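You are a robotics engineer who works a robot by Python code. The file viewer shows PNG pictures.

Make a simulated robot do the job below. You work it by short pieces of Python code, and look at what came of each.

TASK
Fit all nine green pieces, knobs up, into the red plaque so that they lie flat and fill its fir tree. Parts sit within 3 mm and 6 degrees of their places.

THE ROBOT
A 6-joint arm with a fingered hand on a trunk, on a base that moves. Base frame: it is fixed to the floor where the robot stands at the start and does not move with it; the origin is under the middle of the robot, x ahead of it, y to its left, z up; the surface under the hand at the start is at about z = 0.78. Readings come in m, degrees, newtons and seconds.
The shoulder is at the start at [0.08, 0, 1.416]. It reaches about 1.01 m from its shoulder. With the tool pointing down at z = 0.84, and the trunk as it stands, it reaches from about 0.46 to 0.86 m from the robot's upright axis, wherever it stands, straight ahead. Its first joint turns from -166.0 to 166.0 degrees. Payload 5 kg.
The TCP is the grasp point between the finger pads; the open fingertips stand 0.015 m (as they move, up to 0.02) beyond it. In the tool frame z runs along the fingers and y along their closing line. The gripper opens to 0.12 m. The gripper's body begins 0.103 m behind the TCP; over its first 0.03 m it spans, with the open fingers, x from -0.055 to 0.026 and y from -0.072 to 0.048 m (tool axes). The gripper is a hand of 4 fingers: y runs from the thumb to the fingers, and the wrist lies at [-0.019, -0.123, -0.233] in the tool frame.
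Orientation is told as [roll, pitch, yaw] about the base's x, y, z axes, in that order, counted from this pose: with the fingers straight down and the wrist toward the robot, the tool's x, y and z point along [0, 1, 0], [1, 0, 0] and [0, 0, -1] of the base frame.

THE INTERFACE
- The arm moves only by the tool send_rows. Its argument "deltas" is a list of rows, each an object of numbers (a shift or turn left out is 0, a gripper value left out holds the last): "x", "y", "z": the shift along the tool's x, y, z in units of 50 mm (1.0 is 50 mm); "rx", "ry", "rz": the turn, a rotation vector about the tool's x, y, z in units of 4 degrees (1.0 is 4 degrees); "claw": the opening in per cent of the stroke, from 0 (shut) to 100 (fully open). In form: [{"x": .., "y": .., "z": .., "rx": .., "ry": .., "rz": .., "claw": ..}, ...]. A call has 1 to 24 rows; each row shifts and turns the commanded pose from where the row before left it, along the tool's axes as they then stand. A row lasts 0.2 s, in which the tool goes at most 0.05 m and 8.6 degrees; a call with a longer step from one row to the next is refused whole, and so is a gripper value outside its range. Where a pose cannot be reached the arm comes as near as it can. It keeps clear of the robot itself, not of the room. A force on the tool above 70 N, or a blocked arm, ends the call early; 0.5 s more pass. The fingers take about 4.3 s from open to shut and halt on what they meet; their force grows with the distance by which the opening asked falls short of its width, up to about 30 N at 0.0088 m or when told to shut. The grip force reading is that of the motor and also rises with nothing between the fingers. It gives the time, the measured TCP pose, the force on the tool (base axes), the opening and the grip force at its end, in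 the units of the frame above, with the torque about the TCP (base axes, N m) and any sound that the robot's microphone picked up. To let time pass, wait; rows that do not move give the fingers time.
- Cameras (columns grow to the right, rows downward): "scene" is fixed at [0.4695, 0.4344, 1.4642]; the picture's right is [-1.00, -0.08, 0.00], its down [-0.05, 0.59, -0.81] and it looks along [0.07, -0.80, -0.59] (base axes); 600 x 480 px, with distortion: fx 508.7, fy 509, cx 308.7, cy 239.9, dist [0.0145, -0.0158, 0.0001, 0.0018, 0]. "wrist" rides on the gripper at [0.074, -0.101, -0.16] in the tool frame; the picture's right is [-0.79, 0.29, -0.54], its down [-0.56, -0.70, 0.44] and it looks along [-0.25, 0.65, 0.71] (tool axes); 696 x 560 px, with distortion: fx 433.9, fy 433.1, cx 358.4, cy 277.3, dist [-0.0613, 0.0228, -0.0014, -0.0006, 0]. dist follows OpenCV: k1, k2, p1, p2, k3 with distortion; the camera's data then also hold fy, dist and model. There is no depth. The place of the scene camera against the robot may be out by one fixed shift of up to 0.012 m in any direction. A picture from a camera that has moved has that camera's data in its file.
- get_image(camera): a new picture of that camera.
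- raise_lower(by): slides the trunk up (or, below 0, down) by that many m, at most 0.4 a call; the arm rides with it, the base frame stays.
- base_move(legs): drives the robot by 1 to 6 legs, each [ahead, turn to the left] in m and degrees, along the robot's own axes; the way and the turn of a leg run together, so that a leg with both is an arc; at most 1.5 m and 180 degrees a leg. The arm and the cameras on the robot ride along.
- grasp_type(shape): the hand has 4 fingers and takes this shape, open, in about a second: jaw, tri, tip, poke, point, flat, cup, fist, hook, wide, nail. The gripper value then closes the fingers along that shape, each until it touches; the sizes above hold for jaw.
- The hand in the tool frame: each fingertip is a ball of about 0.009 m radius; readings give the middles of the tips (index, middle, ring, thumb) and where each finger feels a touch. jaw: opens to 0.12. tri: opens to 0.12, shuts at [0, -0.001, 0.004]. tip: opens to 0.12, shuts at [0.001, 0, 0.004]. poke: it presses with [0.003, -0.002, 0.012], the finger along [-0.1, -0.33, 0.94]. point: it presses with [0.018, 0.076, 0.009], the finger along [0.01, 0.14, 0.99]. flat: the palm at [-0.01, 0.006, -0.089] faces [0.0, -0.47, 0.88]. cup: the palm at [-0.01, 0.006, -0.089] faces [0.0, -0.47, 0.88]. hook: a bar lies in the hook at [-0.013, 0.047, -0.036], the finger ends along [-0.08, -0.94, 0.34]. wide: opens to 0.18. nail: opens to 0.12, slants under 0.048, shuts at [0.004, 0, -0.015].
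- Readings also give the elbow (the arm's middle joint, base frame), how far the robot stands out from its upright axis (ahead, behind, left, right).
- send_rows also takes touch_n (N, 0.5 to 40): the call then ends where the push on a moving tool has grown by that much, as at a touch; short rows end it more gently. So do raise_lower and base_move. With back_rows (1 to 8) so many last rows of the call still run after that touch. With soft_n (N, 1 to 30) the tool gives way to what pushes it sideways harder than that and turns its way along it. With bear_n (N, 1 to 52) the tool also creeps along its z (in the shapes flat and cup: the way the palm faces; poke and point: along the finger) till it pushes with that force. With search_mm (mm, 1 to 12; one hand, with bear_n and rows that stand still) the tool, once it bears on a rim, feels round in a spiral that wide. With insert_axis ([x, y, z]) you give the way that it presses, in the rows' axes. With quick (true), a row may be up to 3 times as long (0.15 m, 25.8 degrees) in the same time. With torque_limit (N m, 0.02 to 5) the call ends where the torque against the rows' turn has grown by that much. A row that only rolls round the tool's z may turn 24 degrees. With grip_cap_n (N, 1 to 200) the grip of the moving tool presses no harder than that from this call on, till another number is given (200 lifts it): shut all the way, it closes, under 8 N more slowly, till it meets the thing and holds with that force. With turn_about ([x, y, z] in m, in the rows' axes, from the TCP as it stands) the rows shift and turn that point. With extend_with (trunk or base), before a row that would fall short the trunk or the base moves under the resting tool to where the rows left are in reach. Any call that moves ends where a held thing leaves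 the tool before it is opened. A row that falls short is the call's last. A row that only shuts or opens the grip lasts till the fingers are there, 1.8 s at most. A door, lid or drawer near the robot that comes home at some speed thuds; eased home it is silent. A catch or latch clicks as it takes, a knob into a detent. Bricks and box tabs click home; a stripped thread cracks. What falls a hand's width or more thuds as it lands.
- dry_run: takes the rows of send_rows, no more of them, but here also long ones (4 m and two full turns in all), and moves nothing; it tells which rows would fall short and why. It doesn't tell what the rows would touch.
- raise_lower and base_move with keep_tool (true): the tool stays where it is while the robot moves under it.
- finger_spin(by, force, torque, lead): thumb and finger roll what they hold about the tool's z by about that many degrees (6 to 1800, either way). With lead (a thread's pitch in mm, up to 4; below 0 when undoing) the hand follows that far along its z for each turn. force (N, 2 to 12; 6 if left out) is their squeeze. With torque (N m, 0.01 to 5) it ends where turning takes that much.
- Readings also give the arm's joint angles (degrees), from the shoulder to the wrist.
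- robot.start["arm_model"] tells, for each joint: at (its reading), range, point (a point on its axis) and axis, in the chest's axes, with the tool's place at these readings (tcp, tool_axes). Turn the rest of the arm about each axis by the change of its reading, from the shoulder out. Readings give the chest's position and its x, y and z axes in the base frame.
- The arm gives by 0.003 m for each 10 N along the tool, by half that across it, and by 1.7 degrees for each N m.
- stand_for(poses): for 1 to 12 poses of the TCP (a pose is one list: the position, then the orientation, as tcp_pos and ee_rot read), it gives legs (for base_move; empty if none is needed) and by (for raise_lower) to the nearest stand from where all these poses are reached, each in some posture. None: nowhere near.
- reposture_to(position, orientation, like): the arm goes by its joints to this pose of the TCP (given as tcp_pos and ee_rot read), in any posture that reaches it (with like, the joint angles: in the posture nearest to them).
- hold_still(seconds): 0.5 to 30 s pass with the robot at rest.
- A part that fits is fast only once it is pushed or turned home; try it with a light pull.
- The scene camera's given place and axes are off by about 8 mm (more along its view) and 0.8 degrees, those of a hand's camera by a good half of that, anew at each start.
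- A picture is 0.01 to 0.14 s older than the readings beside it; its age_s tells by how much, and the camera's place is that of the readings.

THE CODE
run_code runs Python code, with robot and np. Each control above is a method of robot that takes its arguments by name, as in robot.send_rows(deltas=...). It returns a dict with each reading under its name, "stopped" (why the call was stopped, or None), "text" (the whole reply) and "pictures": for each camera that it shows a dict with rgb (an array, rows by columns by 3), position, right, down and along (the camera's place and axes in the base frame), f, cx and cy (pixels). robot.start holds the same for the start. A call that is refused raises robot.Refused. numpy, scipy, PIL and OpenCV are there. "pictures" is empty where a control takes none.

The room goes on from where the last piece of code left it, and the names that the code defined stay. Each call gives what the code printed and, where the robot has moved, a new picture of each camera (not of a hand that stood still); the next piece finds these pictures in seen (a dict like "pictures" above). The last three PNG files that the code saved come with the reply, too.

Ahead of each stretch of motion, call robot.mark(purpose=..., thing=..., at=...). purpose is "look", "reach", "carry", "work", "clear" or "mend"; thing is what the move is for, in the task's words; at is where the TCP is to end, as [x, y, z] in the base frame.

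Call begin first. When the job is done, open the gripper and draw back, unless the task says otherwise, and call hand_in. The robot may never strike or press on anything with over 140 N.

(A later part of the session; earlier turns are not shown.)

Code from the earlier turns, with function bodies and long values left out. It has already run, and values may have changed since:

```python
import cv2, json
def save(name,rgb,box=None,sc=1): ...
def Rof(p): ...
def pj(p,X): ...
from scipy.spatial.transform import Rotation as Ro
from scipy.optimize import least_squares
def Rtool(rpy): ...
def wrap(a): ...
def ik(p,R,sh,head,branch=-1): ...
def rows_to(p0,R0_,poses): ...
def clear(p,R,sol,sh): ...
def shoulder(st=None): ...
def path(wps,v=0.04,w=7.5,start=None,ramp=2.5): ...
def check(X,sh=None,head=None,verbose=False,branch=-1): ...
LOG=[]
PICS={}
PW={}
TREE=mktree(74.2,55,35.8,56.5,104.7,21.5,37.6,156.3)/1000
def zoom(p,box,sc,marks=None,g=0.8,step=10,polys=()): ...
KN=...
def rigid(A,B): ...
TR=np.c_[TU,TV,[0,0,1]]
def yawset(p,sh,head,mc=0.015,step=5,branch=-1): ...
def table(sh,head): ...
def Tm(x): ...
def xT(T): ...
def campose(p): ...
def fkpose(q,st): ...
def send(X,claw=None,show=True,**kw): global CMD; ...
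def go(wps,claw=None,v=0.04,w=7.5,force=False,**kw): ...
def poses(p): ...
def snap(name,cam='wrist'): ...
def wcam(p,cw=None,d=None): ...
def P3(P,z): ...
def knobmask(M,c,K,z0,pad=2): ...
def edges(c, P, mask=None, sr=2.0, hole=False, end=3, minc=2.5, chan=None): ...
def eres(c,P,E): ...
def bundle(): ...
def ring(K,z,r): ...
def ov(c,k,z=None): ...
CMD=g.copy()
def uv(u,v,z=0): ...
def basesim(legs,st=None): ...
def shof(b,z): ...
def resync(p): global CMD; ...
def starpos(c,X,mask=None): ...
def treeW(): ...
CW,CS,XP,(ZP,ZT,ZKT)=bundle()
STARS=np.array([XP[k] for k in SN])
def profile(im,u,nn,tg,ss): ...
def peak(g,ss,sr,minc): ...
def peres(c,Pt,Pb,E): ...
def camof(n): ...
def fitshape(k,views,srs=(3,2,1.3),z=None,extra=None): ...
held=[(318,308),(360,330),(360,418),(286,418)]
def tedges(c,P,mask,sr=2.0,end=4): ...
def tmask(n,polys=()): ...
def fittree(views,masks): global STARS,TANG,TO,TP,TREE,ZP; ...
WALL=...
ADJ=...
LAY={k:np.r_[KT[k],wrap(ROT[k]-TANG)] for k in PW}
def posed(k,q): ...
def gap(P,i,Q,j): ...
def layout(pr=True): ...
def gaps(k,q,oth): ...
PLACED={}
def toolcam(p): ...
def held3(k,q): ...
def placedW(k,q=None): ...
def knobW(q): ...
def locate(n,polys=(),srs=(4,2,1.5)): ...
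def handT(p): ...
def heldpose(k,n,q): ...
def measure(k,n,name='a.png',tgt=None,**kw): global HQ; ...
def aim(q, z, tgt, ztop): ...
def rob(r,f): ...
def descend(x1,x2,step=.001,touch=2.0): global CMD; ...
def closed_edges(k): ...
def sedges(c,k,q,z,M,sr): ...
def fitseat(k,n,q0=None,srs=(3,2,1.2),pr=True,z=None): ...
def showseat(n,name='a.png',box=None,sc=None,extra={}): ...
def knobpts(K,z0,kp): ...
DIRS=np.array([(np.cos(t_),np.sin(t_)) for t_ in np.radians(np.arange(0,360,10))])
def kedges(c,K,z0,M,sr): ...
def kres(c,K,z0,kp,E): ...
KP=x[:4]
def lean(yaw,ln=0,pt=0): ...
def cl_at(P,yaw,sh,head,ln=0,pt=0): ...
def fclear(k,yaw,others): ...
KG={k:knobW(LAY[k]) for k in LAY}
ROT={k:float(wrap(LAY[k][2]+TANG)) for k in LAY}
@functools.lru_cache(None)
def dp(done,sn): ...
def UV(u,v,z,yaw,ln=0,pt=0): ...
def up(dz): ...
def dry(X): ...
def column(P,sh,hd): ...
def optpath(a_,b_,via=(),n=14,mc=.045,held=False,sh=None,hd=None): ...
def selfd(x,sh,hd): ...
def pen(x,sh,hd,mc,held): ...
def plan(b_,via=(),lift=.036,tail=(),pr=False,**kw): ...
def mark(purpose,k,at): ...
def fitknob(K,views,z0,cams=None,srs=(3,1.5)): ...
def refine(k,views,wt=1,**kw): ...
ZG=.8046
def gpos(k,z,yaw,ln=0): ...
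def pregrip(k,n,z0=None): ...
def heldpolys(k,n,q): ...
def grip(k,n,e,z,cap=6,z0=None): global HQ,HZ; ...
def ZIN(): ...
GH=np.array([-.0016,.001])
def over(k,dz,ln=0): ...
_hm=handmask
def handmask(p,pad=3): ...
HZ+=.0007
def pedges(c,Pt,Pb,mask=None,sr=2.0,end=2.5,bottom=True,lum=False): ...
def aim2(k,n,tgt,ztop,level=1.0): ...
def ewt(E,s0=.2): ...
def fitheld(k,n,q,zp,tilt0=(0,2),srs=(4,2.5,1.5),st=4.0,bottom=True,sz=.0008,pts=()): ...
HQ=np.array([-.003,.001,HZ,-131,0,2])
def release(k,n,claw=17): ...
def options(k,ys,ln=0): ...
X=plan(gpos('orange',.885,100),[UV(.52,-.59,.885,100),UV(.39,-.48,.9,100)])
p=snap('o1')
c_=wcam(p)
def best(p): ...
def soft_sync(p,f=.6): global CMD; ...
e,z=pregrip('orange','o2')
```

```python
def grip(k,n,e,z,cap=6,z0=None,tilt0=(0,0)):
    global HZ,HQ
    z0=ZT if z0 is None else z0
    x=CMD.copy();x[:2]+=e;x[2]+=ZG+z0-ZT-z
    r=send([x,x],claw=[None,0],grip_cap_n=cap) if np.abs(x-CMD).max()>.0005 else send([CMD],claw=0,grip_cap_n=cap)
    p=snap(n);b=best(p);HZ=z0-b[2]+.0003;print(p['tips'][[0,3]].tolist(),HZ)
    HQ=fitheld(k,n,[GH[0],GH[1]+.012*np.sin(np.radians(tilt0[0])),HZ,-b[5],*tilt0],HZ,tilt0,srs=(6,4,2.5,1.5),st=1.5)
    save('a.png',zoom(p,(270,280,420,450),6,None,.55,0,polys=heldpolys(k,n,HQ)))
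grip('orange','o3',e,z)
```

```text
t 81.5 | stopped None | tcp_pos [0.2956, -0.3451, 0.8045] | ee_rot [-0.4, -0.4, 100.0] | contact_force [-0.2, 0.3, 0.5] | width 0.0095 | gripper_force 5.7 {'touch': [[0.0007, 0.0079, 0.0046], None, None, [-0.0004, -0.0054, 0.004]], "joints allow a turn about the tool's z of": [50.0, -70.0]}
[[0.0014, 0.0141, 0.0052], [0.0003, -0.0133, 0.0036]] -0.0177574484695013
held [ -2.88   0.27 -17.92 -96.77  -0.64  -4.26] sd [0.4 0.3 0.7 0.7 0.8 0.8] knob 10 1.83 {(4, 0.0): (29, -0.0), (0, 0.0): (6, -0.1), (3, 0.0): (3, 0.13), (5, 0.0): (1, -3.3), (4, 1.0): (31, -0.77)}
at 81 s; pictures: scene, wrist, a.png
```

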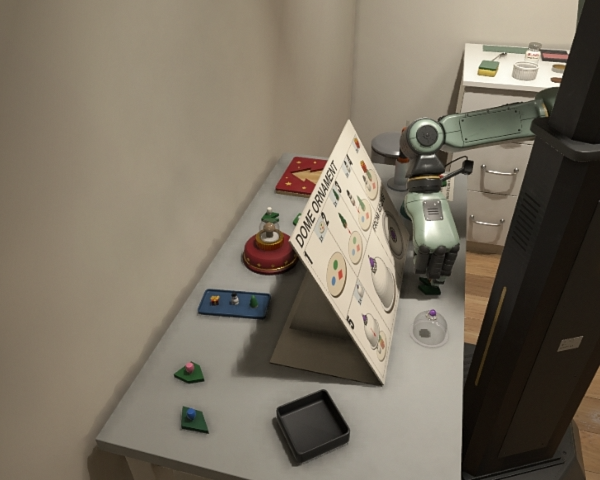

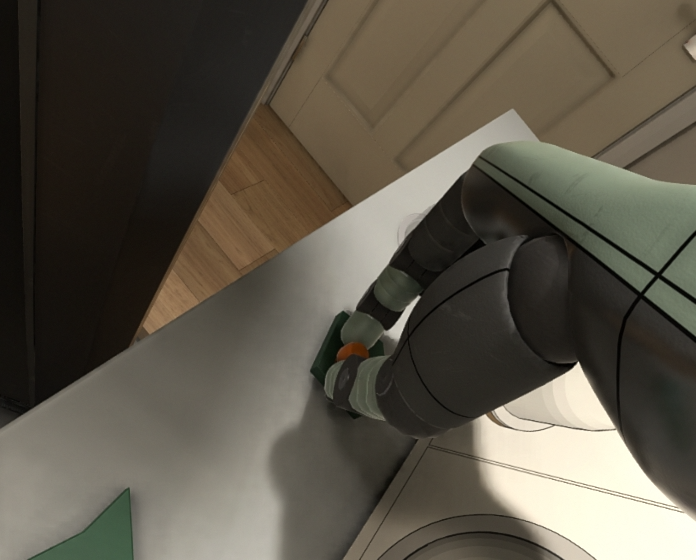

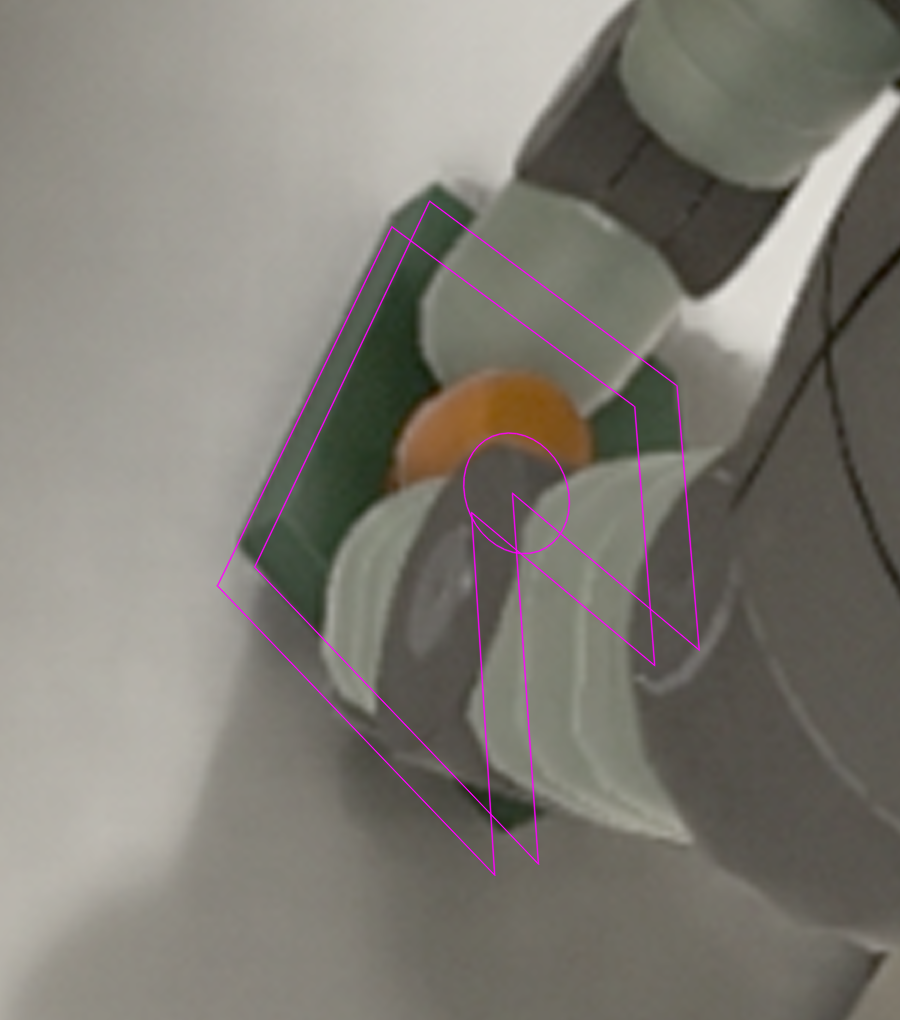

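```python
_snap2=snap
def snap(name,cam='wrist'):
    p=_snap2(name,cam);t=LOG[-1].get('touch');L=[p['tips'][0],p['tips'][3]]
    if t and t[0] and t[3] and max(t[0][2],t[3][2])<.009: L+=[t[0],t[3]]
    p['pin']=np.mean(L,0)[[1,0]]-[.0002,.0002];return p
PICS['o3']['pin']=np.array([.0006,.0003])
def handmask(p,pad=3):
    if p['tips'][0,1]-p['tips'][3,1]>.031: return _hm(p,pad)
    M=np.zeros((560,696),np.uint8);sft=(p.get('pin',[-.003])[0]+.003)*1000*np.array([.7,-1.5])
    for q_ in ([(321,392),(322,380),(327,370),(335,364),(343,362),(350,357),(356,359),(364,361),(388,358),(405,300),(470,137),(696,165),(696,530),(576,372),(490,438),(430,450),(400,444),(380,427),(350,416),(333,411),(330,407),(323,402)],[(337,338),(339,327),(351,311),(372,272),(470,160),(480,260),(402,313),(385,338),(378,338),(368,352),(362,348),(352,345),(341,350)]):
        q_=(np.array(q_)+sft).round().astype(np.int32);cv2.fillPoly(M,[q_],1);cv2.polylines(M,[q_],True,1,2*pad+3)
    return M
def fitheld(k,n,q,zp,tilt0=(0,2),srs=(4,2.5,1.5),st=4.0,bottom=True,sz=.0008,pts=()):
    p=PICS[n];c=toolcam(p);q=np.array(q,float);KPT=knobpts([0,0],0,KP);M0=handmask(p,1);pin=p.get('pin',GH)
    for sr in srs:
        Pt,Pb,R=held3(k,q);u=pj(c,KPT@R.T+q[:3]);M=M0.copy();hull=cv2.convexHull(np.vstack([u,pj(c,ring([0,0],0,.006)@R.T+q[:3])]).round().astype(np.int32));cv2.fillPoly(M,[hull],1);cv2.polylines(M,[hull],True,1,5)
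        E=pedges(c,Pt,Pb,M,sr,bottom=bottom);w=ewt(E);ck=dict(c,position=(c['position']-q[:3])@R);ck['right'],ck['down'],ck['along']=Rof(c)@R
        Mk=np.ones_like(M);Mk[:int(u[:,1].min()+12)]=0;EK=kedges(ck,[0,0],0,Mk,min(sr+1,3.5))
        def res(x,pr=False):
            Pt,Pb,R=held3(k,x);kc=x[:3]+R@[0,0,.012]
            rk=(pj(c,KPT@R.T+x[:3])@DIRS[EK[:,0].astype(int)].T).max(0)-EK[:,1]
            if pr: return rk
            return np.concatenate([rob(peres(c,Pt,Pb,E),sr/3)*w,rob(rk,1.5)/.6,[(kc[2]-.012-zp)/sz],(x[4:]-tilt0)/st,(kc[:2]-pin)/.0007]+[(pj(c,(Pb if l else Pt)[i])[0]-u_)/.4 for i,l,u_ in pts])
        o=least_squares(res,q,x_scale=[.001]*3+[1]*3);q=o.x
    Pt,Pb,R=held3(k,q);r_=peres(c,Pt,Pb,E)/E[:,4];sc=np.array([1000]*3+[1]*3)
    print('held',(q*sc).round(2),'sd',(np.sqrt(np.diag(np.linalg.inv(o.jac.T@o.jac)))*sc).round(1),'knob',len(EK),res(q,True).std().round(2),{(int(i),l):(int(m_.sum()),round(float(np.median(r_[m_])),2)) for i,l in set(map(tuple,E[:,[0,3]].tolist())) for m_ in [(E[:,0]==i)&(E[:,3]==l)]})
    return q
def grip(k,n,e,z,cap=6,z0=None,tilt0=(0,0)):
    global HZ,HQ
    z0=ZT if z0 is None else z0
    x=CMD.copy();x[:2]+=e;x[2]+=ZG+z0-ZT-z
    r=send([x,x],claw=[None,0],grip_cap_n=cap) if np.abs(x-CMD).max()>.0005 else send([CMD],claw=0,grip_cap_n=cap)
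    p=snap(n);b=best(p);HZ=z0-b[2]+.0003;print(p['tips'][[0,3]].tolist(),HZ)
    HQ=fitheld(k,n,[p['pin'][0],p['pin'][1]+.012*np.sin(np.radians(tilt0[0])),HZ,-b[5]+2,*tilt0],HZ,tilt0,st=1.5)
    save('a.png',zoom(p,(270,280,420,450),6,None,.55,0,polys=heldpolys(k,n,HQ)))
HQ=fitheld('orange','o3',[.0006,.0003,HZ,-98,0,0],HZ,(0,0),st=1.5)
X=plan(over('orange',.04),[UV(.39,-.48,.9,90),UV(.52,-.59,.885,60)],tail=[over('orange',.023)])
if len(X)<=24:
    mark('carry','orange',over('orange',-.006))
    send(X);p=snap('o4');poses(p);q,z=measure('orange','o4',srs=(5,4,2.5,1.5))
```

```text
held [  1.03   0.29 -17.74 -98.68   0.25   1.54] sd [0.4 0.2 0.5 0.6 0.4 0.4] knob 15 0.41 {(4, 0.0): (27, 0.18), (0, 0.0): (4, 0.04), (3, 1.0): (10, -0.23), (3, 0.0): (3, 1.27), (5, 0.0): (1, 0.05), (4, 1.0): (29, -0.5)}
rows 25 clear (0.037, 'card', 11) limits ok True qmin [ -85.  -25.    0.   92.   15. -110. -106.] qmax [-27.   0.   0. 140.  37. -67. -50.]
every row is in reach
clr [42, 48, 54, 59, 55, 54, 53, 52, 52, 44, 43, 36, 47, 60, 50, 45, 43, 44, 47, 54, 64, 75, 76, 63, 55] cam 0.055
at 81 s; pictures: scene, wrist
```

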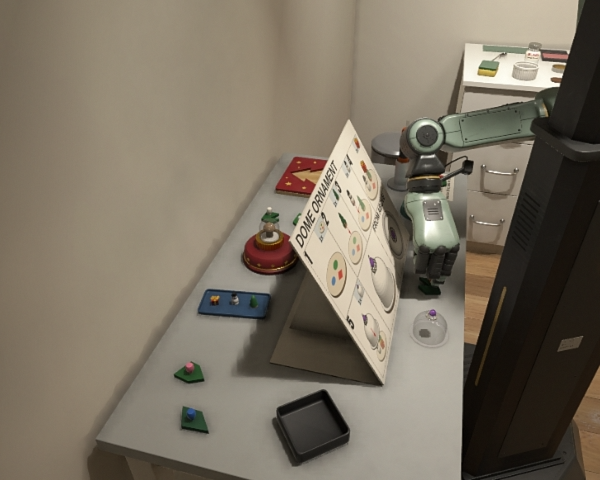

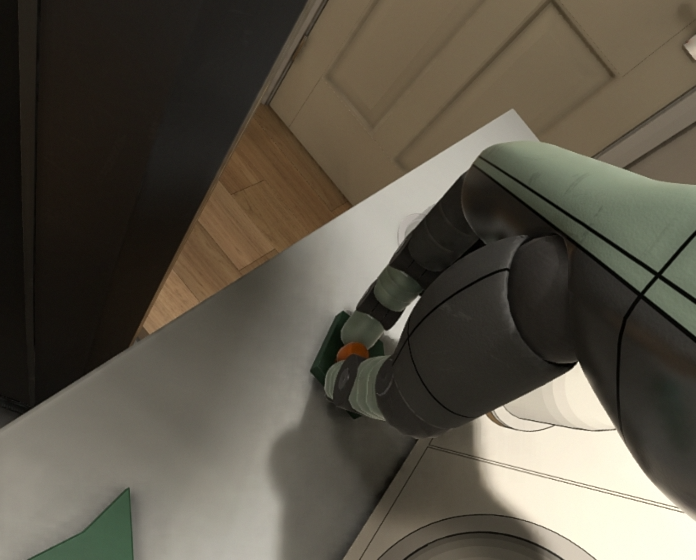

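```python
def plan(b_,via=(),lift=.036,tail=(),pr=False,**kw):
    a_=up(lift) if lift else CMD
    W=([a_] if lift else [])+optpath(a_,np.array(b_,float),via,**kw)+list(tail)
    for v_,w_ in ((.04,7.5),(.043,7.9),(.046,8.3)):
        X=np.vstack([up(.007),up(.019),path(W,v_,w_,start=up(.019))]) if lift else path(W,v_,w_,start=CMD)
        Rs_=[Rtool(x[3:]) for x in X];mx=max(np.degrees(np.linalg.norm(Ro.from_matrix(A_.T@B_).as_rotvec())) for A_,B_ in zip(Rs_,Rs_[1:]))
        if mx>8.5: X=Xo;break
        Xo=X
        if len(X)<=24: break
    ok=check(X);Y=X[::int(np.ceil(len(X)/23))].tolist()+[X[-1]]
    tx=robot.dry_run(deltas=rows_to(CMD[:3],Rtool(CMD[3:]),[(x[:3],Rtool(x[3:])) for x in (X if len(X)<=24 else np.array(Y))]))['text'].split('\n')[0];print(tx)
    sh,hd=shoulder();print('clr',[int(1000*clear(x[:3],Rtool(x[3:]),ik(x[:3],Rtool(x[3:]),sh,hd),sh)[0]) for x in X],'cam',min(selfd(x,sh,hd)[2] for x in X))
    if pr: print(np.c_[X[:,:3]@TR,X[:,3:]][::2].round(3))
    if not ok or 'every row' not in tx: raise RuntimeError('path not clear')
    return X
X=plan(over('orange',.04),[UV(.39,-.48,.9,90),UV(.52,-.59,.885,60)],tail=[over('orange',.025)])
mark('carry','orange',over('orange',-.006))
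send(X);p=snap('o4');poses(p);HQ[:2]=p['pin'];q,z=measure('orange','o4',srs=(5,4,2.5,1.5))
for k in PLACED: fitseat(k,'o4')
```

```text
rows 24 clear (0.041, 'card', 10) limits ok True qmin [ -85.  -25.    0.   93.   15. -110. -106.] qmax [-27.   0.   0. 140.  37. -68. -49.]
every row is in reach
clr [42, 48, 54, 59, 55, 54, 53, 52, 50, 44, 40, 41, 57, 53, 46, 43, 44, 46, 52, 62, 73, 77, 65, 57] cam 0.055
t 86.7 | stopped None | tcp_pos [0.5097, -0.7626, 0.8436] | ee_rot [0.3, -0.2, 0.7] | contact_force [-1.1, -0.5, 0.0] | width 0.0095 | gripper_force 6.5 {'touch': [[0.0015, 0.008, 0.005], None, None, [0.0001, -0.0044, 0.0039]], "joints allow a turn about the tool's z of": [200.0, -140.0]}
 cmd [ 0.509  -0.7617  0.8451  0.      0.      0.5947] 
 tcp [ 0.5097 -0.7626  0.8436  0.3    -0.2     0.7   ] 
 cam [ 0.5106 -0.7623  0.8441  0.3799 -0.3299  0.6339] 
 fk  [ 0.5099 -0.7623  0.8451  0.3085 -0.2336  0.5344]
held [  0.89   0.37 -17.57 -99.07  -0.12   1.35] sd [0.3 0.2 0.5 0.4 0.6 0.5] knob 15 0.14 {(4, 0.0): (24, 0.2), (0, 0.0): (3, 0.05), (3, 1.0): (12, -0.07), (3, 0.0): (3, -0.03), (5, 0.0): (1, -0.13), (4, 1.0): (29, -0.64)}
loc [-0.11  0.63 -1.89  1.41 -0.18 -0.91] stars 3 {0: -0.01, 1: -0.09, 2: 0.1, 3: 0.02, 4: -0.05, 5: 0.04, 9: -0.01, 10: -0.03}
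piece-target (mm,mm,deg) [ 2.51 -0.25 -0.46] underside over rim mm 23.48 tilt 1.2 
 gaps {'w7': [-0.8, -0.7], 'w8': [3.3, 3.1], 'w9': [-0.7, -0.8], 'purple': [1.2, 1.9]}
seat yellow [-0.1  -0.26 -0.04] sd [0.05 0.09 0.21] {0: (55, -0.08), 1: (28, -0.18), 2: (24, -0.02), 3: (33, -0.83)} 
     {'w10': [0.7, 0.9], 'purple': [1.3, 1.3]}
seat purple [ 0.92 -0.54 -0.01] sd [0.07 0.09 0.32] {0: (15, -0.11), 1: (28, -0.43), 2: (32, -0.12), 3: (26, -0.28)} 
     {'yellow': [2.0, 1.8]}
at 87 s; pictures: scene, wrist, a.png
```

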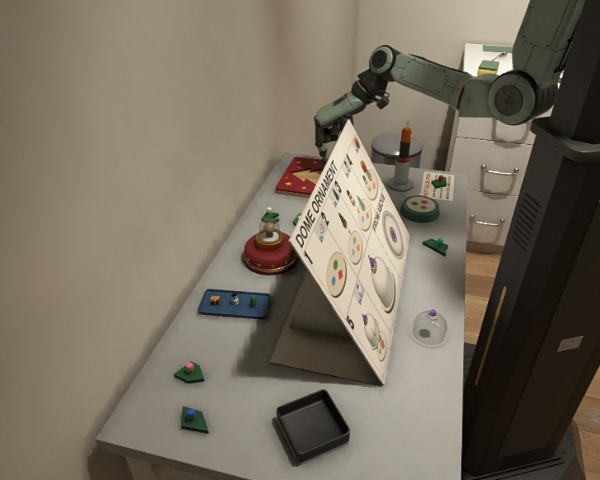

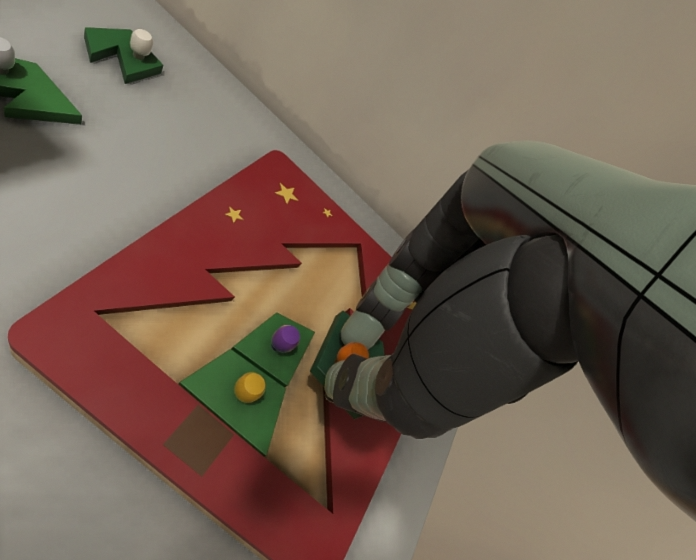

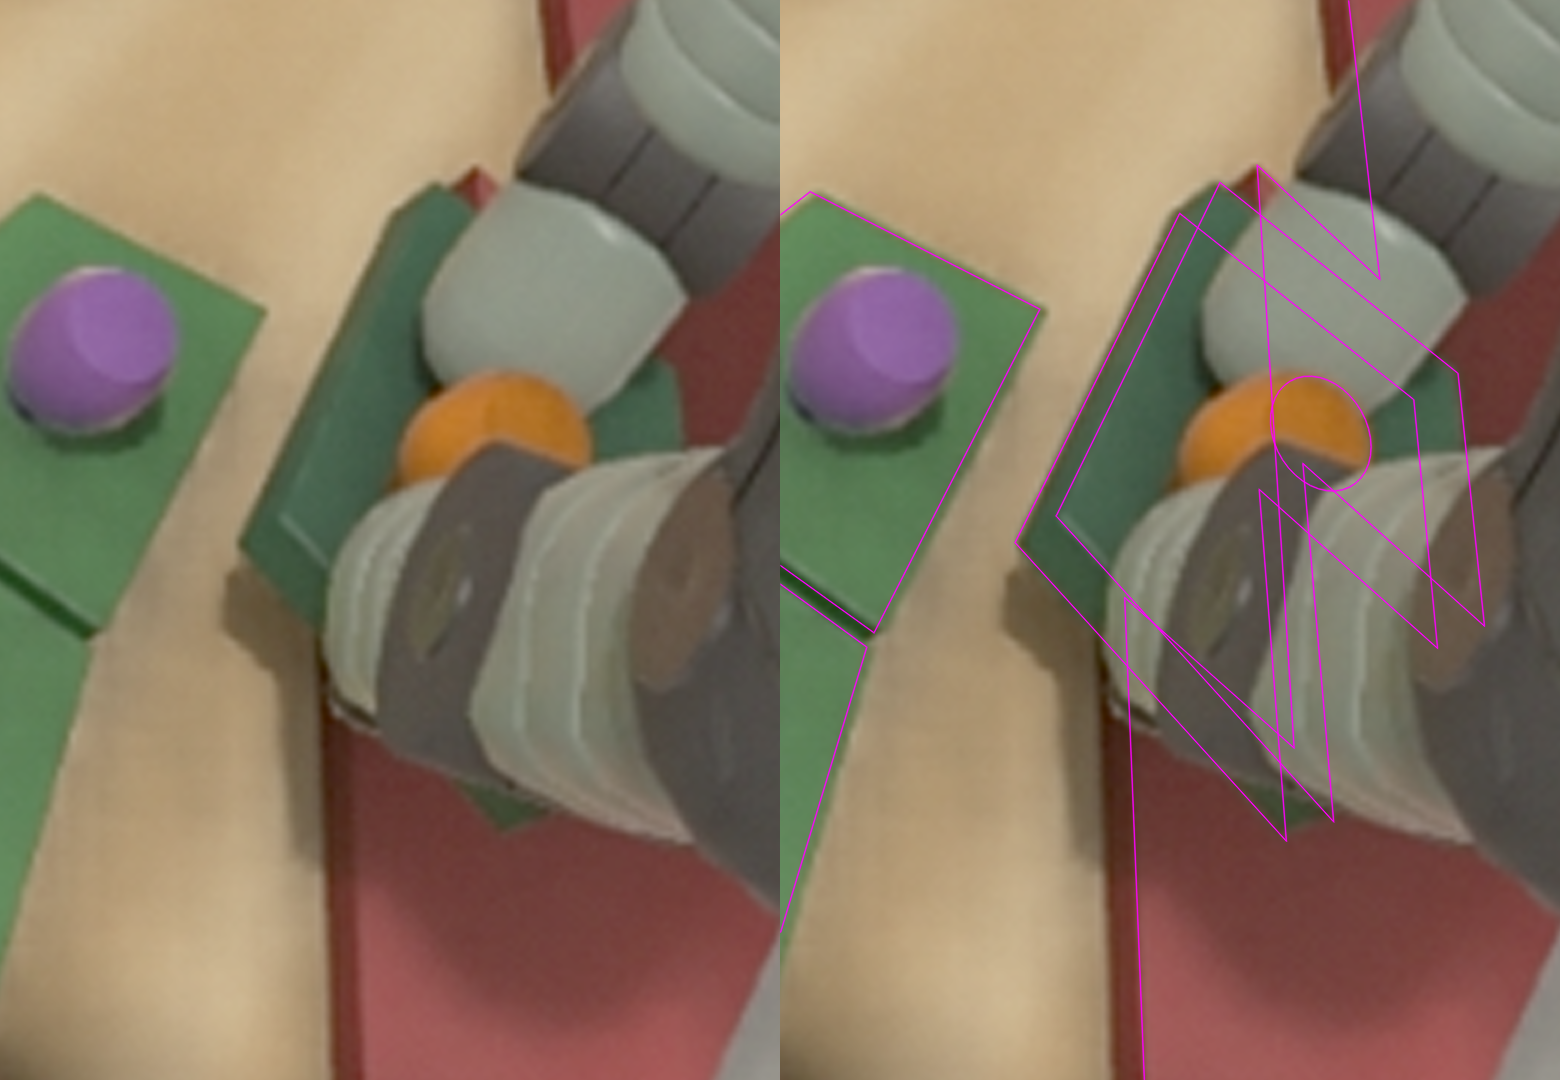

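```python
def pmask(n,polys=(),pieces=True):
    M=tmask(n,polys);c=camof(n)
    for k in PLACED:
        knobmask(M,c,knobW(PLACED[k]),ZIN())
        if pieces: u=pj(c,P3(placedW(k),ZIN())).round().astype(np.int32);cv2.fillPoly(M,[u],1);cv2.polylines(M,[u],True,1,13)
    return M
hb=[(285,305),(345,300),(385,340),(385,425),(330,432),(285,418)]
fittree(['v1','y8','y9','y10','y11','p4','p6','o4'],[tmask('v1'),tmask('y8',[held]),tmask('y9',[held]),tmask('y10',[held]),tmask('y11',[held]),pmask('p4',[hb]),pmask('p6',[hb]),pmask('o4',[hb])])
def locate(n,polys=(),srs=(4,2,1.5),pr=True):
    p=PICS[n];d=np.zeros(6);P=P3(treeW(),ZP)
    for sr in srs:
        p['d']=d;c=wcam(p,d=d);M=pmask(n,polys);E=tedges(c,P,M,sr);w=ewt(E,.12)
        so=[(i,u) for i in range(6) for u in [starpos(c,STARS[i],M)] if u is not None and np.linalg.norm(u-pj(c,STARS[i])[0])<sr+1]
        def res(d):
            c=wcam(p,d=d);return np.concatenate([rob(peres(c,P,P,E),sr/2)*w]+[(pj(c,STARS[i])[0]-u)/.25 for i,u in so]+[d/np.r_[.0012,.0012,.004,.0015,.0015,.0006]])
        d=least_squares(res,d,x_scale=.001).x
    p['d']=d;c=wcam(p,d=d);r_=peres(c,P,P,E)/E[:,4]
    if pr: print('loc',(d*1000).round(2),'stars',len(so),{int(i):round(float(np.median(r_[E[:,0]==i])),2) for i in set(E[:,0])})
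    return c
for n in ('p4','p7','o4','y14'): locate(n,[hb])
TH=.008
for dz in (.001,.0015,.002,.0025):
    print(dz,[((fitseat(k,n,pr=False,z=ZP+dz)-LAY[k])*[1000,1000,1]).round(2).tolist() for k,n in (('yellow','y14'),('yellow','p7'),('yellow','o4'),('purple','p7'),('purple','o4'))])
```

```text
[ 74.4216  55.0748  34.5076  56.4876 105.1008  20.5991  38.5558 155.9433] [ 0.47   -0.7266] -10.590519503273228 0.7954190803811041
v1 [ 0.5  1.5 -0.2 -0.5  0.3  1. ] {0: -0.04, 1: -0.1, 2: 0.06, 3: -0.15, 4: -0.01, 5: 0.01, 8: 0.16, 9: -0.1, 10: 0.11}
y8 [-0.2  0.8 -0.4 -0.6 -0.1  0.1] {0: -0.06, 1: 0.01, 2: -0.07, 3: -0.01, 4: -0.06, 5: -0.01, 6: -0.3, 7: -0.07}
y9 [-0.1  0.3  0.4 -0.  -0.1  0. ] {0: -0.08, 1: -0.06, 2: -0.02, 3: -0.03, 4: -0.04, 5: -0.03, 6: -0.22, 7: -0.05}
y10 [ 1.7  0.5  1.  -0.5 -0.2 -0.1] {0: 0.02, 4: 0.24, 5: -0.33, 6: 0.0, 7: 0.15, 8: -0.03, 9: 0.18, 10: 0.0}
y11 [ 1.1 -0.4  1.6  0.2 -0.1 -0.1] {0: -0.02, 4: 0.07, 5: -0.07, 6: -0.01, 7: -0.36, 8: -0.07, 9: 0.37, 10: 0.02}
p4 [ 0.7 -0.8 -1.2  0.3  0.4 -0.3] {2: -0.06, 3: 0.03, 4: 0.05, 5: 0.1, 6: 0.14, 7: 0.02, 8: 0.74, 9: -0.06, 10: -0.04}
p6 [-0.4  0.6 -1.7  0.2  0.2  0.2] {2: -0.18, 3: -0.13, 4: -0.02, 5: 0.07, 6: -0.1, 7: -0.03, 8: 0.62, 9: -0.04, 10: 0.01}
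o4 [ 0.1  1.1 -0.9  0.8 -0.3 -0.6] {0: 0.01, 1: -0.11, 2: 0.11, 3: -0.07, 4: -0.16, 5: -0.01, 9: -0.02, 10: 0.02}
loc [ 0.61 -0.87 -1.37  0.26  0.36 -0.26] stars 1 {2: -0.03, 3: 0.01, 4: 0.08, 5: 0.08, 6: 0.12, 7: 0.01, 8: 0.69, 9: -0.05, 10: -0.07}
loc [-1.06 -0.09 -1.22  0.06  0.49  0.14] stars 1 {0: -0.16, 2: -0.03, 3: -0.08, 4: 0.03, 5: 0.0, 6: -0.05, 7: -0.02, 8: 0.46, 9: -0.1, 10: -0.03}
loc [ 0.13  0.97 -1.02  0.78 -0.31 -0.61] stars 3 {0: 0.0, 1: -0.1, 2: 0.12, 3: -0.05, 4: -0.15, 5: -0.03, 9: 0.0, 10: 0.04}
loc [ 0.11 -0.24  2.14  0.33 -0.04 -0.1 ] stars 1 {0: -0.04, 4: 0.01, 5: -0.04, 6: -0.16, 7: -0.32, 8: -0.03, 9: 0.36, 10: -0.0}
0.001 [[0.08, -0.14, -0.16], [-0.71, 0.19, 0.01], [-0.05, -0.24, -0.07], [0.32, 0.02, 0.15], [1.0, -0.53, -0.02]]
0.0015 [[-0.13, -0.37, -0.17], [-0.58, -0.13, -0.05], [-0.25, -0.28, -0.05], [0.42, -0.29, 0.13], [0.72, -0.53, -0.04]]
0.002 [[-0.35, -0.62, -0.18], [-0.45, -0.46, -0.1], [-0.45, -0.31, -0.03], [0.53, -0.61, 0.14], [0.43, -0.5, -0.05]]
0.0025 [[-0.56, -0.9, -0.22], [-0.34, -0.8, -0.12], [-0.65, -0.27, -0.03], [0.63, -0.92, 0.17], [0.15, -0.45, -0.05]]
at 87 s; pictures: none, as the robot has not moved
```

```python
def ZIN(): return ZP+.0019
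layout(False)
for k in PLACED: PLACED[k]=fitseat(k,'o4',pr=False)
def target(k):
    def res(x):
        g=[];P=posed(k,x)
        for kk,i,j in WALL:
            if kk==k: g+=list(-gap(P,i,TREE,j))
        for a_,i,b_,j in ADJ:
            if b_==k: a_,i,b_,j=b_,j,a_,i
            if a_==k: g+=list(gap(P,i,posed(b_,PLACED[b_]),j)) if b_ in PLACED else list(gap(P,i,posed(b_,LAY[b_]),j)+.0005)
        return np.exp(-np.array(g)/.001)
    x=least_squares(res,LAY[k],x_scale=[.001,.001,1]).x;print('target',((x-LAY[k])*[1000,1000,1]).round(2),gaps(k,x,PLACED));return x
tg=target('orange');q,z=measure('orange','o4',tgt=tg)
go([aim2('orange','o4',tg,ZIN()+TH+.002,.7)],v=.008,w=3)
p=snap('o5');poses(p);q,z=measure('orange','o5',tgt=tg)
```

```text
wall gap, piece gap [0.8988 0.9418]
target [ 0.01 -0.15 -0.16] {'w7': [0.8, 0.8], 'w8': [1.0, 0.6], 'w9': [0.9, 0.6], 'purple': [0.4, 0.7]}
held [  0.79   0.33 -17.6  -99.47  -0.35   1.92] sd [0.4 0.2 0.5 0.6 0.7 0.8] knob 15 0.13 {(4, 0.0): (25, 0.07), (0, 0.0): (3, -0.03), (3, 1.0): (14, 1.19), (3, 0.0): (3, 0.02), (4, 1.0): (29, -0.29)}
loc [ 0.13  0.98 -1.01  0.78 -0.31 -0.61] stars 3 {0: 0.0, 1: -0.1, 2: 0.12, 3: -0.05, 4: -0.15, 5: -0.03, 9: 0.01, 10: 0.04}
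piece-target (mm,mm,deg) [ 2.31 -0.03 -0.71] underside over rim mm 22.65 tilt 1.7 
 gaps {'w7': [-0.8, -0.5], 'w8': [2.9, 2.9], 'w9': [-0.6, -0.5], 'purple': [0.6, 1.5]}
rows 5 clear (0.041, 'glue', 4) limits ok True qmin [-27.  -0.   0.  89.  28. -67. -54.] qmax [-26.   0.   0.  92.  30. -64. -51.]
t 88.2 | stopped None | tcp_pos [0.5072, -0.7627, 0.8259] | ee_rot [0.4, -1.5, 1.1] | contact_force [-0.9, 0.3, -0.2] | width 0.0095 | gripper_force 6.2 {'touch': [[0.0011, 0.0081, 0.0053], None, None, [0.0002, -0.0051, 0.0038]], "joints allow a turn about the tool's z of": [200.0, -130.0]}
 cmd [ 0.5064 -0.7612  0.8263  0.007  -1.2017  1.3075] 
 tcp [ 0.5072 -0.7627  0.8259  0.4    -1.5     1.1   ] 
 cam [ 0.5065 -0.7615  0.8246  0.3095 -1.5553  1.1876] 
 fk  [ 0.5058 -0.7615  0.8255  0.2527 -1.451   1.1633]
held [  1.02   0.34 -17.56 -97.67  -0.17   1.04] sd [0.3 0.2 0.5 0.5 0.4 0.4] knob 16 0.13 {(4, 0.0): (26, -0.02), (0, 0.0): (4, 0.0), (3, 1.0): (12, 0.45), (3, 0.0): (3, 0.15), (5, 0.0): (1, 0.05), (4, 1.0): (29, 0.37)}
loc [-0.39 -1.19  0.5   0.56 -0.53 -0.6 ] stars 3 {0: -0.03, 1: -0.04, 2: 0.04, 3: 0.01, 4: 0.05, 5: 0.05, 9: -0.07, 10: 0.03}
piece-target (mm,mm,deg) [-0.85 -0.34  1.7 ] underside over rim mm 3.78 tilt 0.5 
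 gaps {'w7': [1.5, 0.8], 'w8': [0.9, -0.0], 'w9': [1.2, 0.1], 'purple': [0.8, 0.1]}
at 88 s; pictures: scene, wrist, a.png
```

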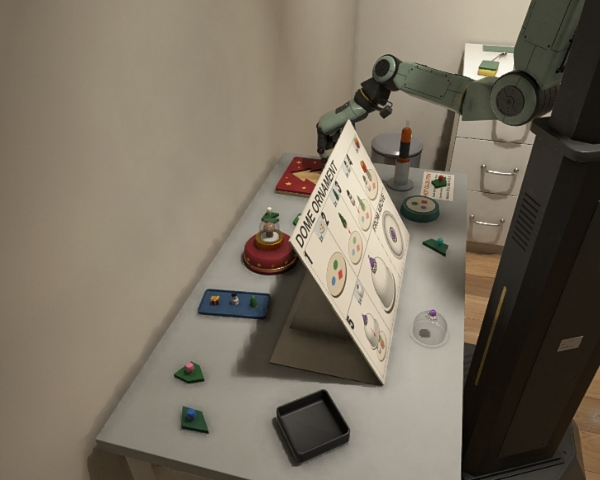

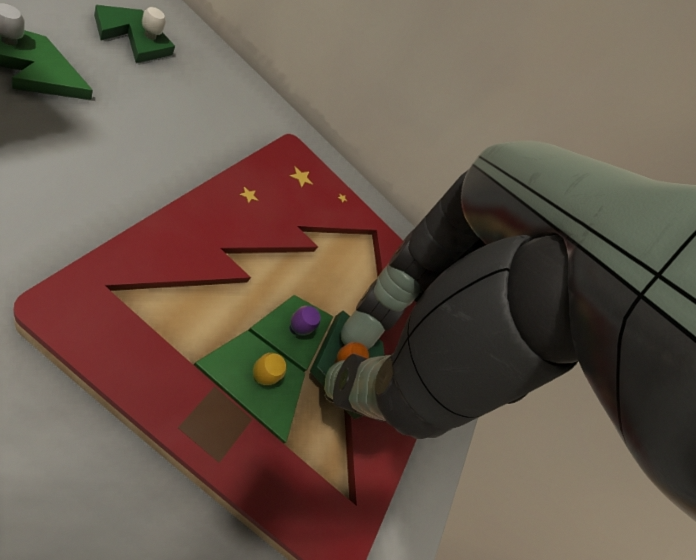

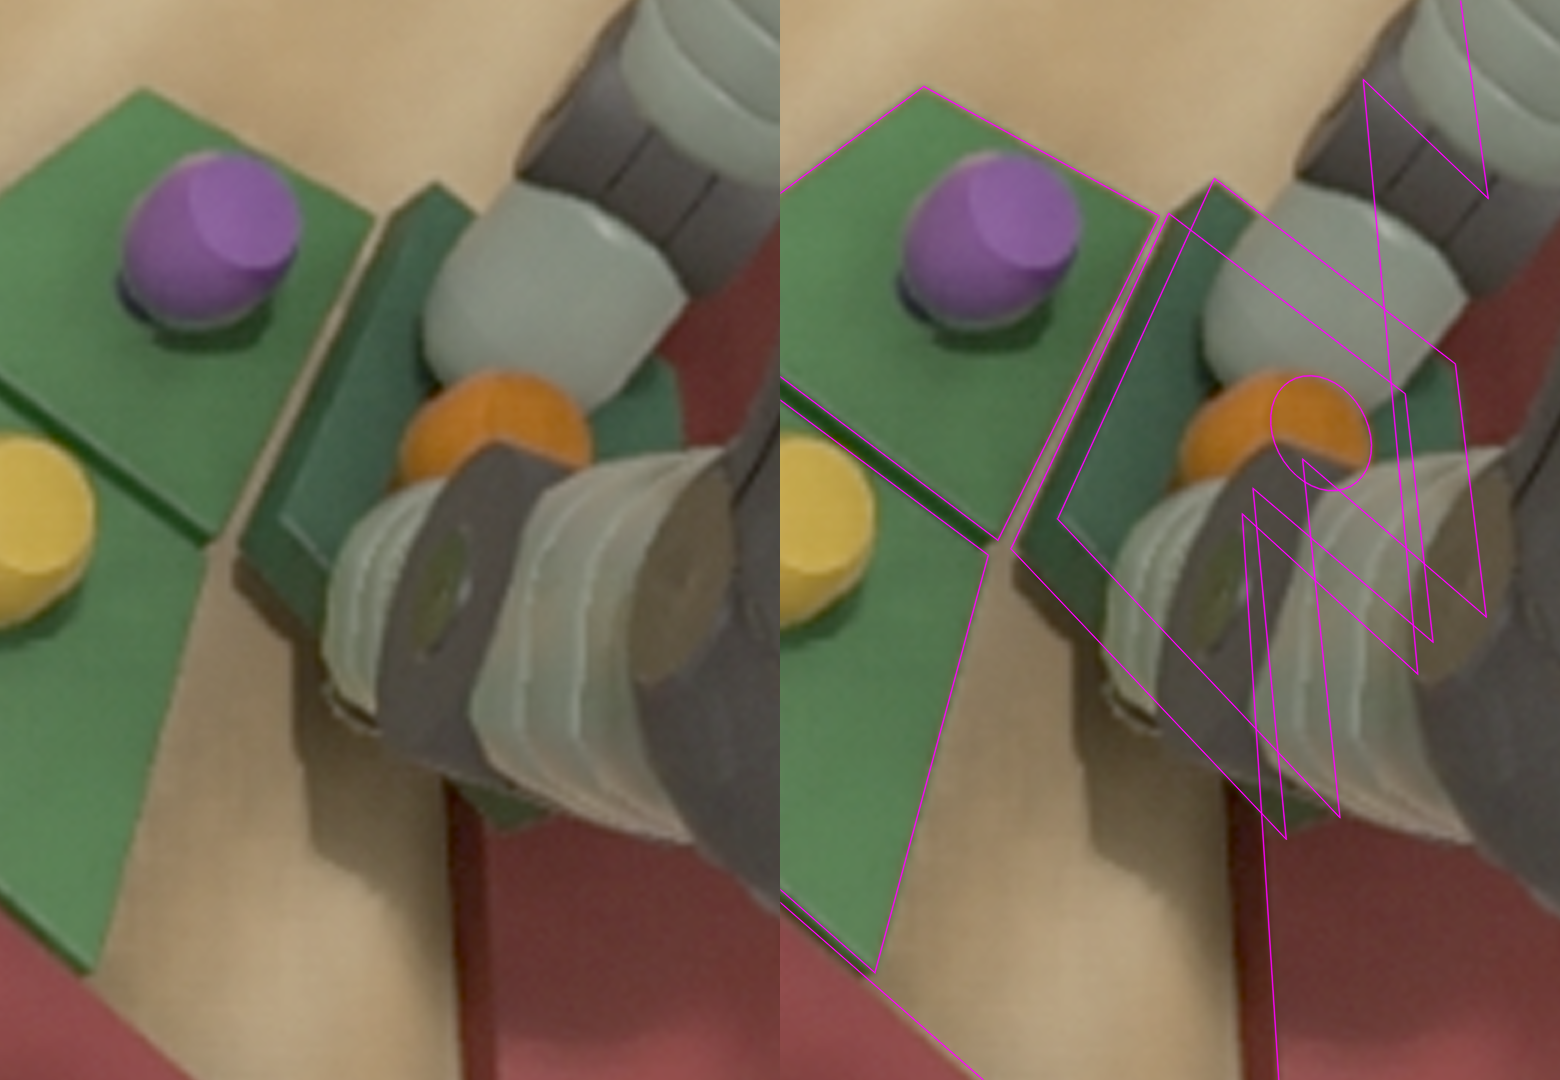

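```python
TH=.0078
def ewt(E,s0=.2):
    w=np.ones(len(E))
    for i,l in set(map(tuple,E[:,[0,3]].tolist())):
        m_=(E[:,0]==i)&(E[:,3]==l);both=((E[:,0]==i)&(E[:,3]==1)).any()
        w[m_]=1/np.sqrt(.3**2+((.5 if both else s0) if l==0 else .35)**2*m_.sum()/2)
    return w
q,z=measure('orange','o5',tgt=tg,pts=[(5,0,(342.6,310.2)),(4,0,(316.4,365.8))])
def insert(k,n,n2,tg,level=0,top=.0015):
    r=descend(aim2(k,n,tg,ZIN()+TH+top,level),aim2(k,n,tg,ZIN()-.0015,level))
    p=snap(n2);poses(p);locate(n2,heldpolys(k,n2,HQ)[:2]);qq,zz,_=heldpose(k,n2,HQ);print('top over seated height mm',round((zz-ZIN())*1000,1))
    q=fitseat(k,n2,qq)
    for l in PLACED: print(l,((fitseat(l,n2,pr=False)-LAY[l])*[1000,1000,1]).round(2))
    showseat(n2,extra={k:q});return q
if abs(q[2]-tg[2])<1.5: q=insert('orange','o5','o6',tg)
```

```text
held [  1.15   0.22 -17.8  -98.29  -0.2    1.34] sd [0.3 0.2 0.5 0.3 0.4 0.4] knob 16 0.14 {(4, 0.0): (26, -0.22), (0, 0.0): (4, -0.01), (3, 1.0): (12, 0.36), (3, 0.0): (3, -0.05), (4, 1.0): (29, 0.06)}
loc [-0.39 -1.19  0.5   0.56 -0.53 -0.6 ] stars 3 {0: -0.03, 1: -0.04, 2: 0.04, 3: 0.01, 4: 0.05, 5: 0.05, 9: -0.07, 10: 0.03}
piece-target (mm,mm,deg) [-0.69 -0.42  1.07] underside over rim mm 3.74 tilt 0.2 
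 gaps {'w7': [1.1, 0.7], 'w8': [0.8, 0.1], 'w9': [1.0, 0.2], 'purple': [0.8, 0.5]}
t 90.1 | stopped stopped in row 7: the force on the tool changed by as much as was asked; the commanded pose now lies on the row's line, as far along as the tool got | tcp_pos [0.508, -0.7616, 0.8217] | ee_rot [0.3, -1.3, 0.2] | contact_force [-0.1, -0.2, 0.1] | width 0.0096 | gripper_force 5.6 {'touch': [[0.0022, 0.0081, 0.0051], None, None, [0.001, -0.0047, 0.0038]], "joints allow a turn about the tool's z of": [200.0, -140.0], 'stopped in row 7': "the force on the tool changed by as much as was asked; the commanded pose now lies on the row's line, as far along as the tool got"}
 cmd [ 0.5071 -0.7609  0.8226  0.007  -1.2017  0.2374] 
 tcp [ 0.508  -0.7616  0.8217  0.3    -1.3     0.2   ] 
 cam [ 0.5079 -0.7628  0.821   0.306  -1.4665  0.1149] 
 fk  [ 0.5076 -0.7605  0.8222  0.2607 -1.3814  0.2566]
loc [-0.08 -0.63 -0.05  0.42  0.02 -0.68] stars 3 {0: -0.05, 1: -0.1, 2: 0.1, 3: -0.07, 4: -0.06, 5: 0.0, 9: -0.06, 10: 0.02}
top over seated height mm 5.9
seat orange [-0.04  0.56  0.51] sd [0.16 0.18 0.55] {3: (3, 0.02), 4: (1, -0.0)} 
     {'w7': [1.6, 1.3], 'w8': [1.2, 0.7], 'w9': [1.5, 0.9], 'purple': [-0.3, -0.3]}
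yellow [-0.36 -0.26 -0.04]
purple [ 0.38 -0.06  0.39]
at 90 s; pictures: scene, wrist, a.png
```

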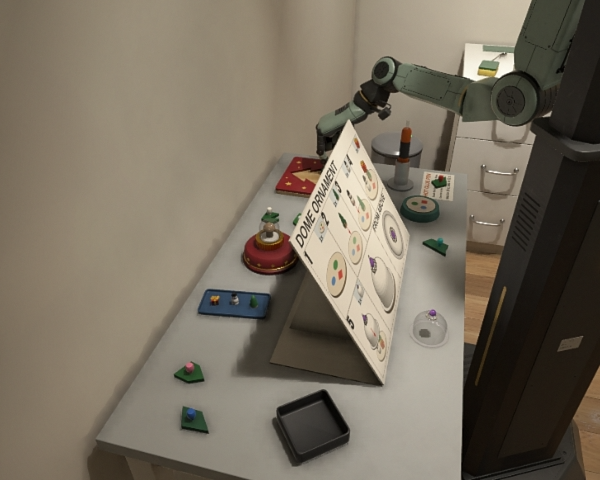

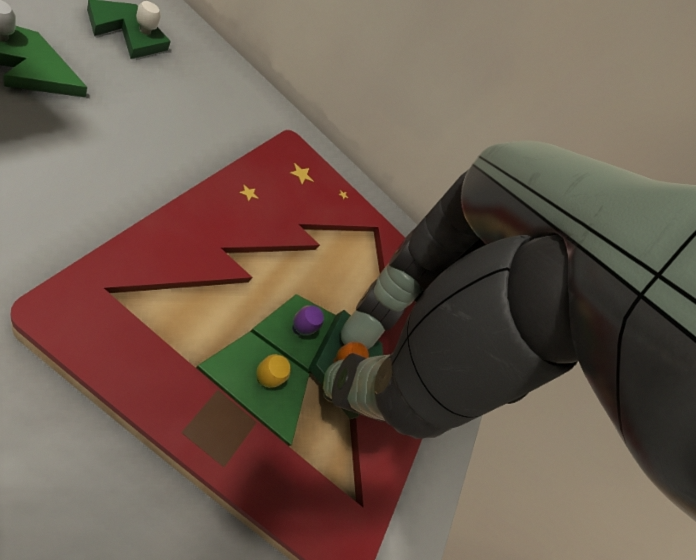

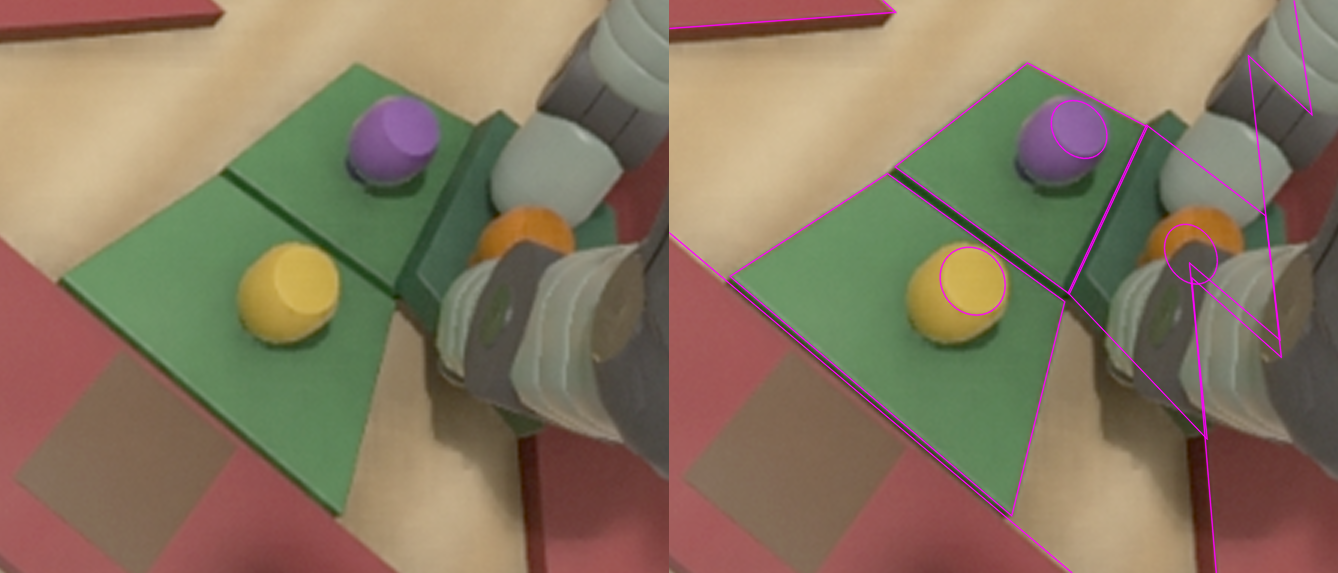

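```python
print(LOG[-1]['torque'],LOG[-2]['torque'])
q,z=measure('orange','o6',tgt=tg,bottom=False)
c_=camof('o6');print(pj(c_,P3(treeW()[[8,9]],ZP)))
save('b.png',np.hstack([zoom(PICS[n],(300,300,395,430),8,None,.45,10) for n in('o5','o6')]))
```

```text
[0.04, 0.0, 0.03] [0.01, -0.05, -0.03]
held [  1.1    1.08 -17.45 -99.17   2.1    0.65] sd [0.4 0.2 0.5 0.5 0.5 0.4] knob 15 0.13 {(4, 0.0): (28, -0.03), (5, 0.0): (1, 0.06), (3, 0.0): (4, 0.12), (0, 0.0): (3, -0.1)}
loc [-0.08 -0.63 -0.05  0.42  0.02 -0.68] stars 3 {0: -0.05, 1: -0.1, 2: 0.1, 3: -0.07, 4: -0.06, 5: 0.0, 9: -0.06, 10: 0.02}
piece-target (mm,mm,deg) [ 0.08  1.37 -0.79] underside over rim mm 0.35 tilt 2.5 
 gaps {'w7': [1.6, 2.0], 'w8': [0.7, 0.6], 'w9': [1.8, 2.0], 'purple': [-1.1, -0.2]}
[[380.9669 391.9685]
 [351.1108 365.413 ]]
at 90 s; pictures: a.png, b.png
```

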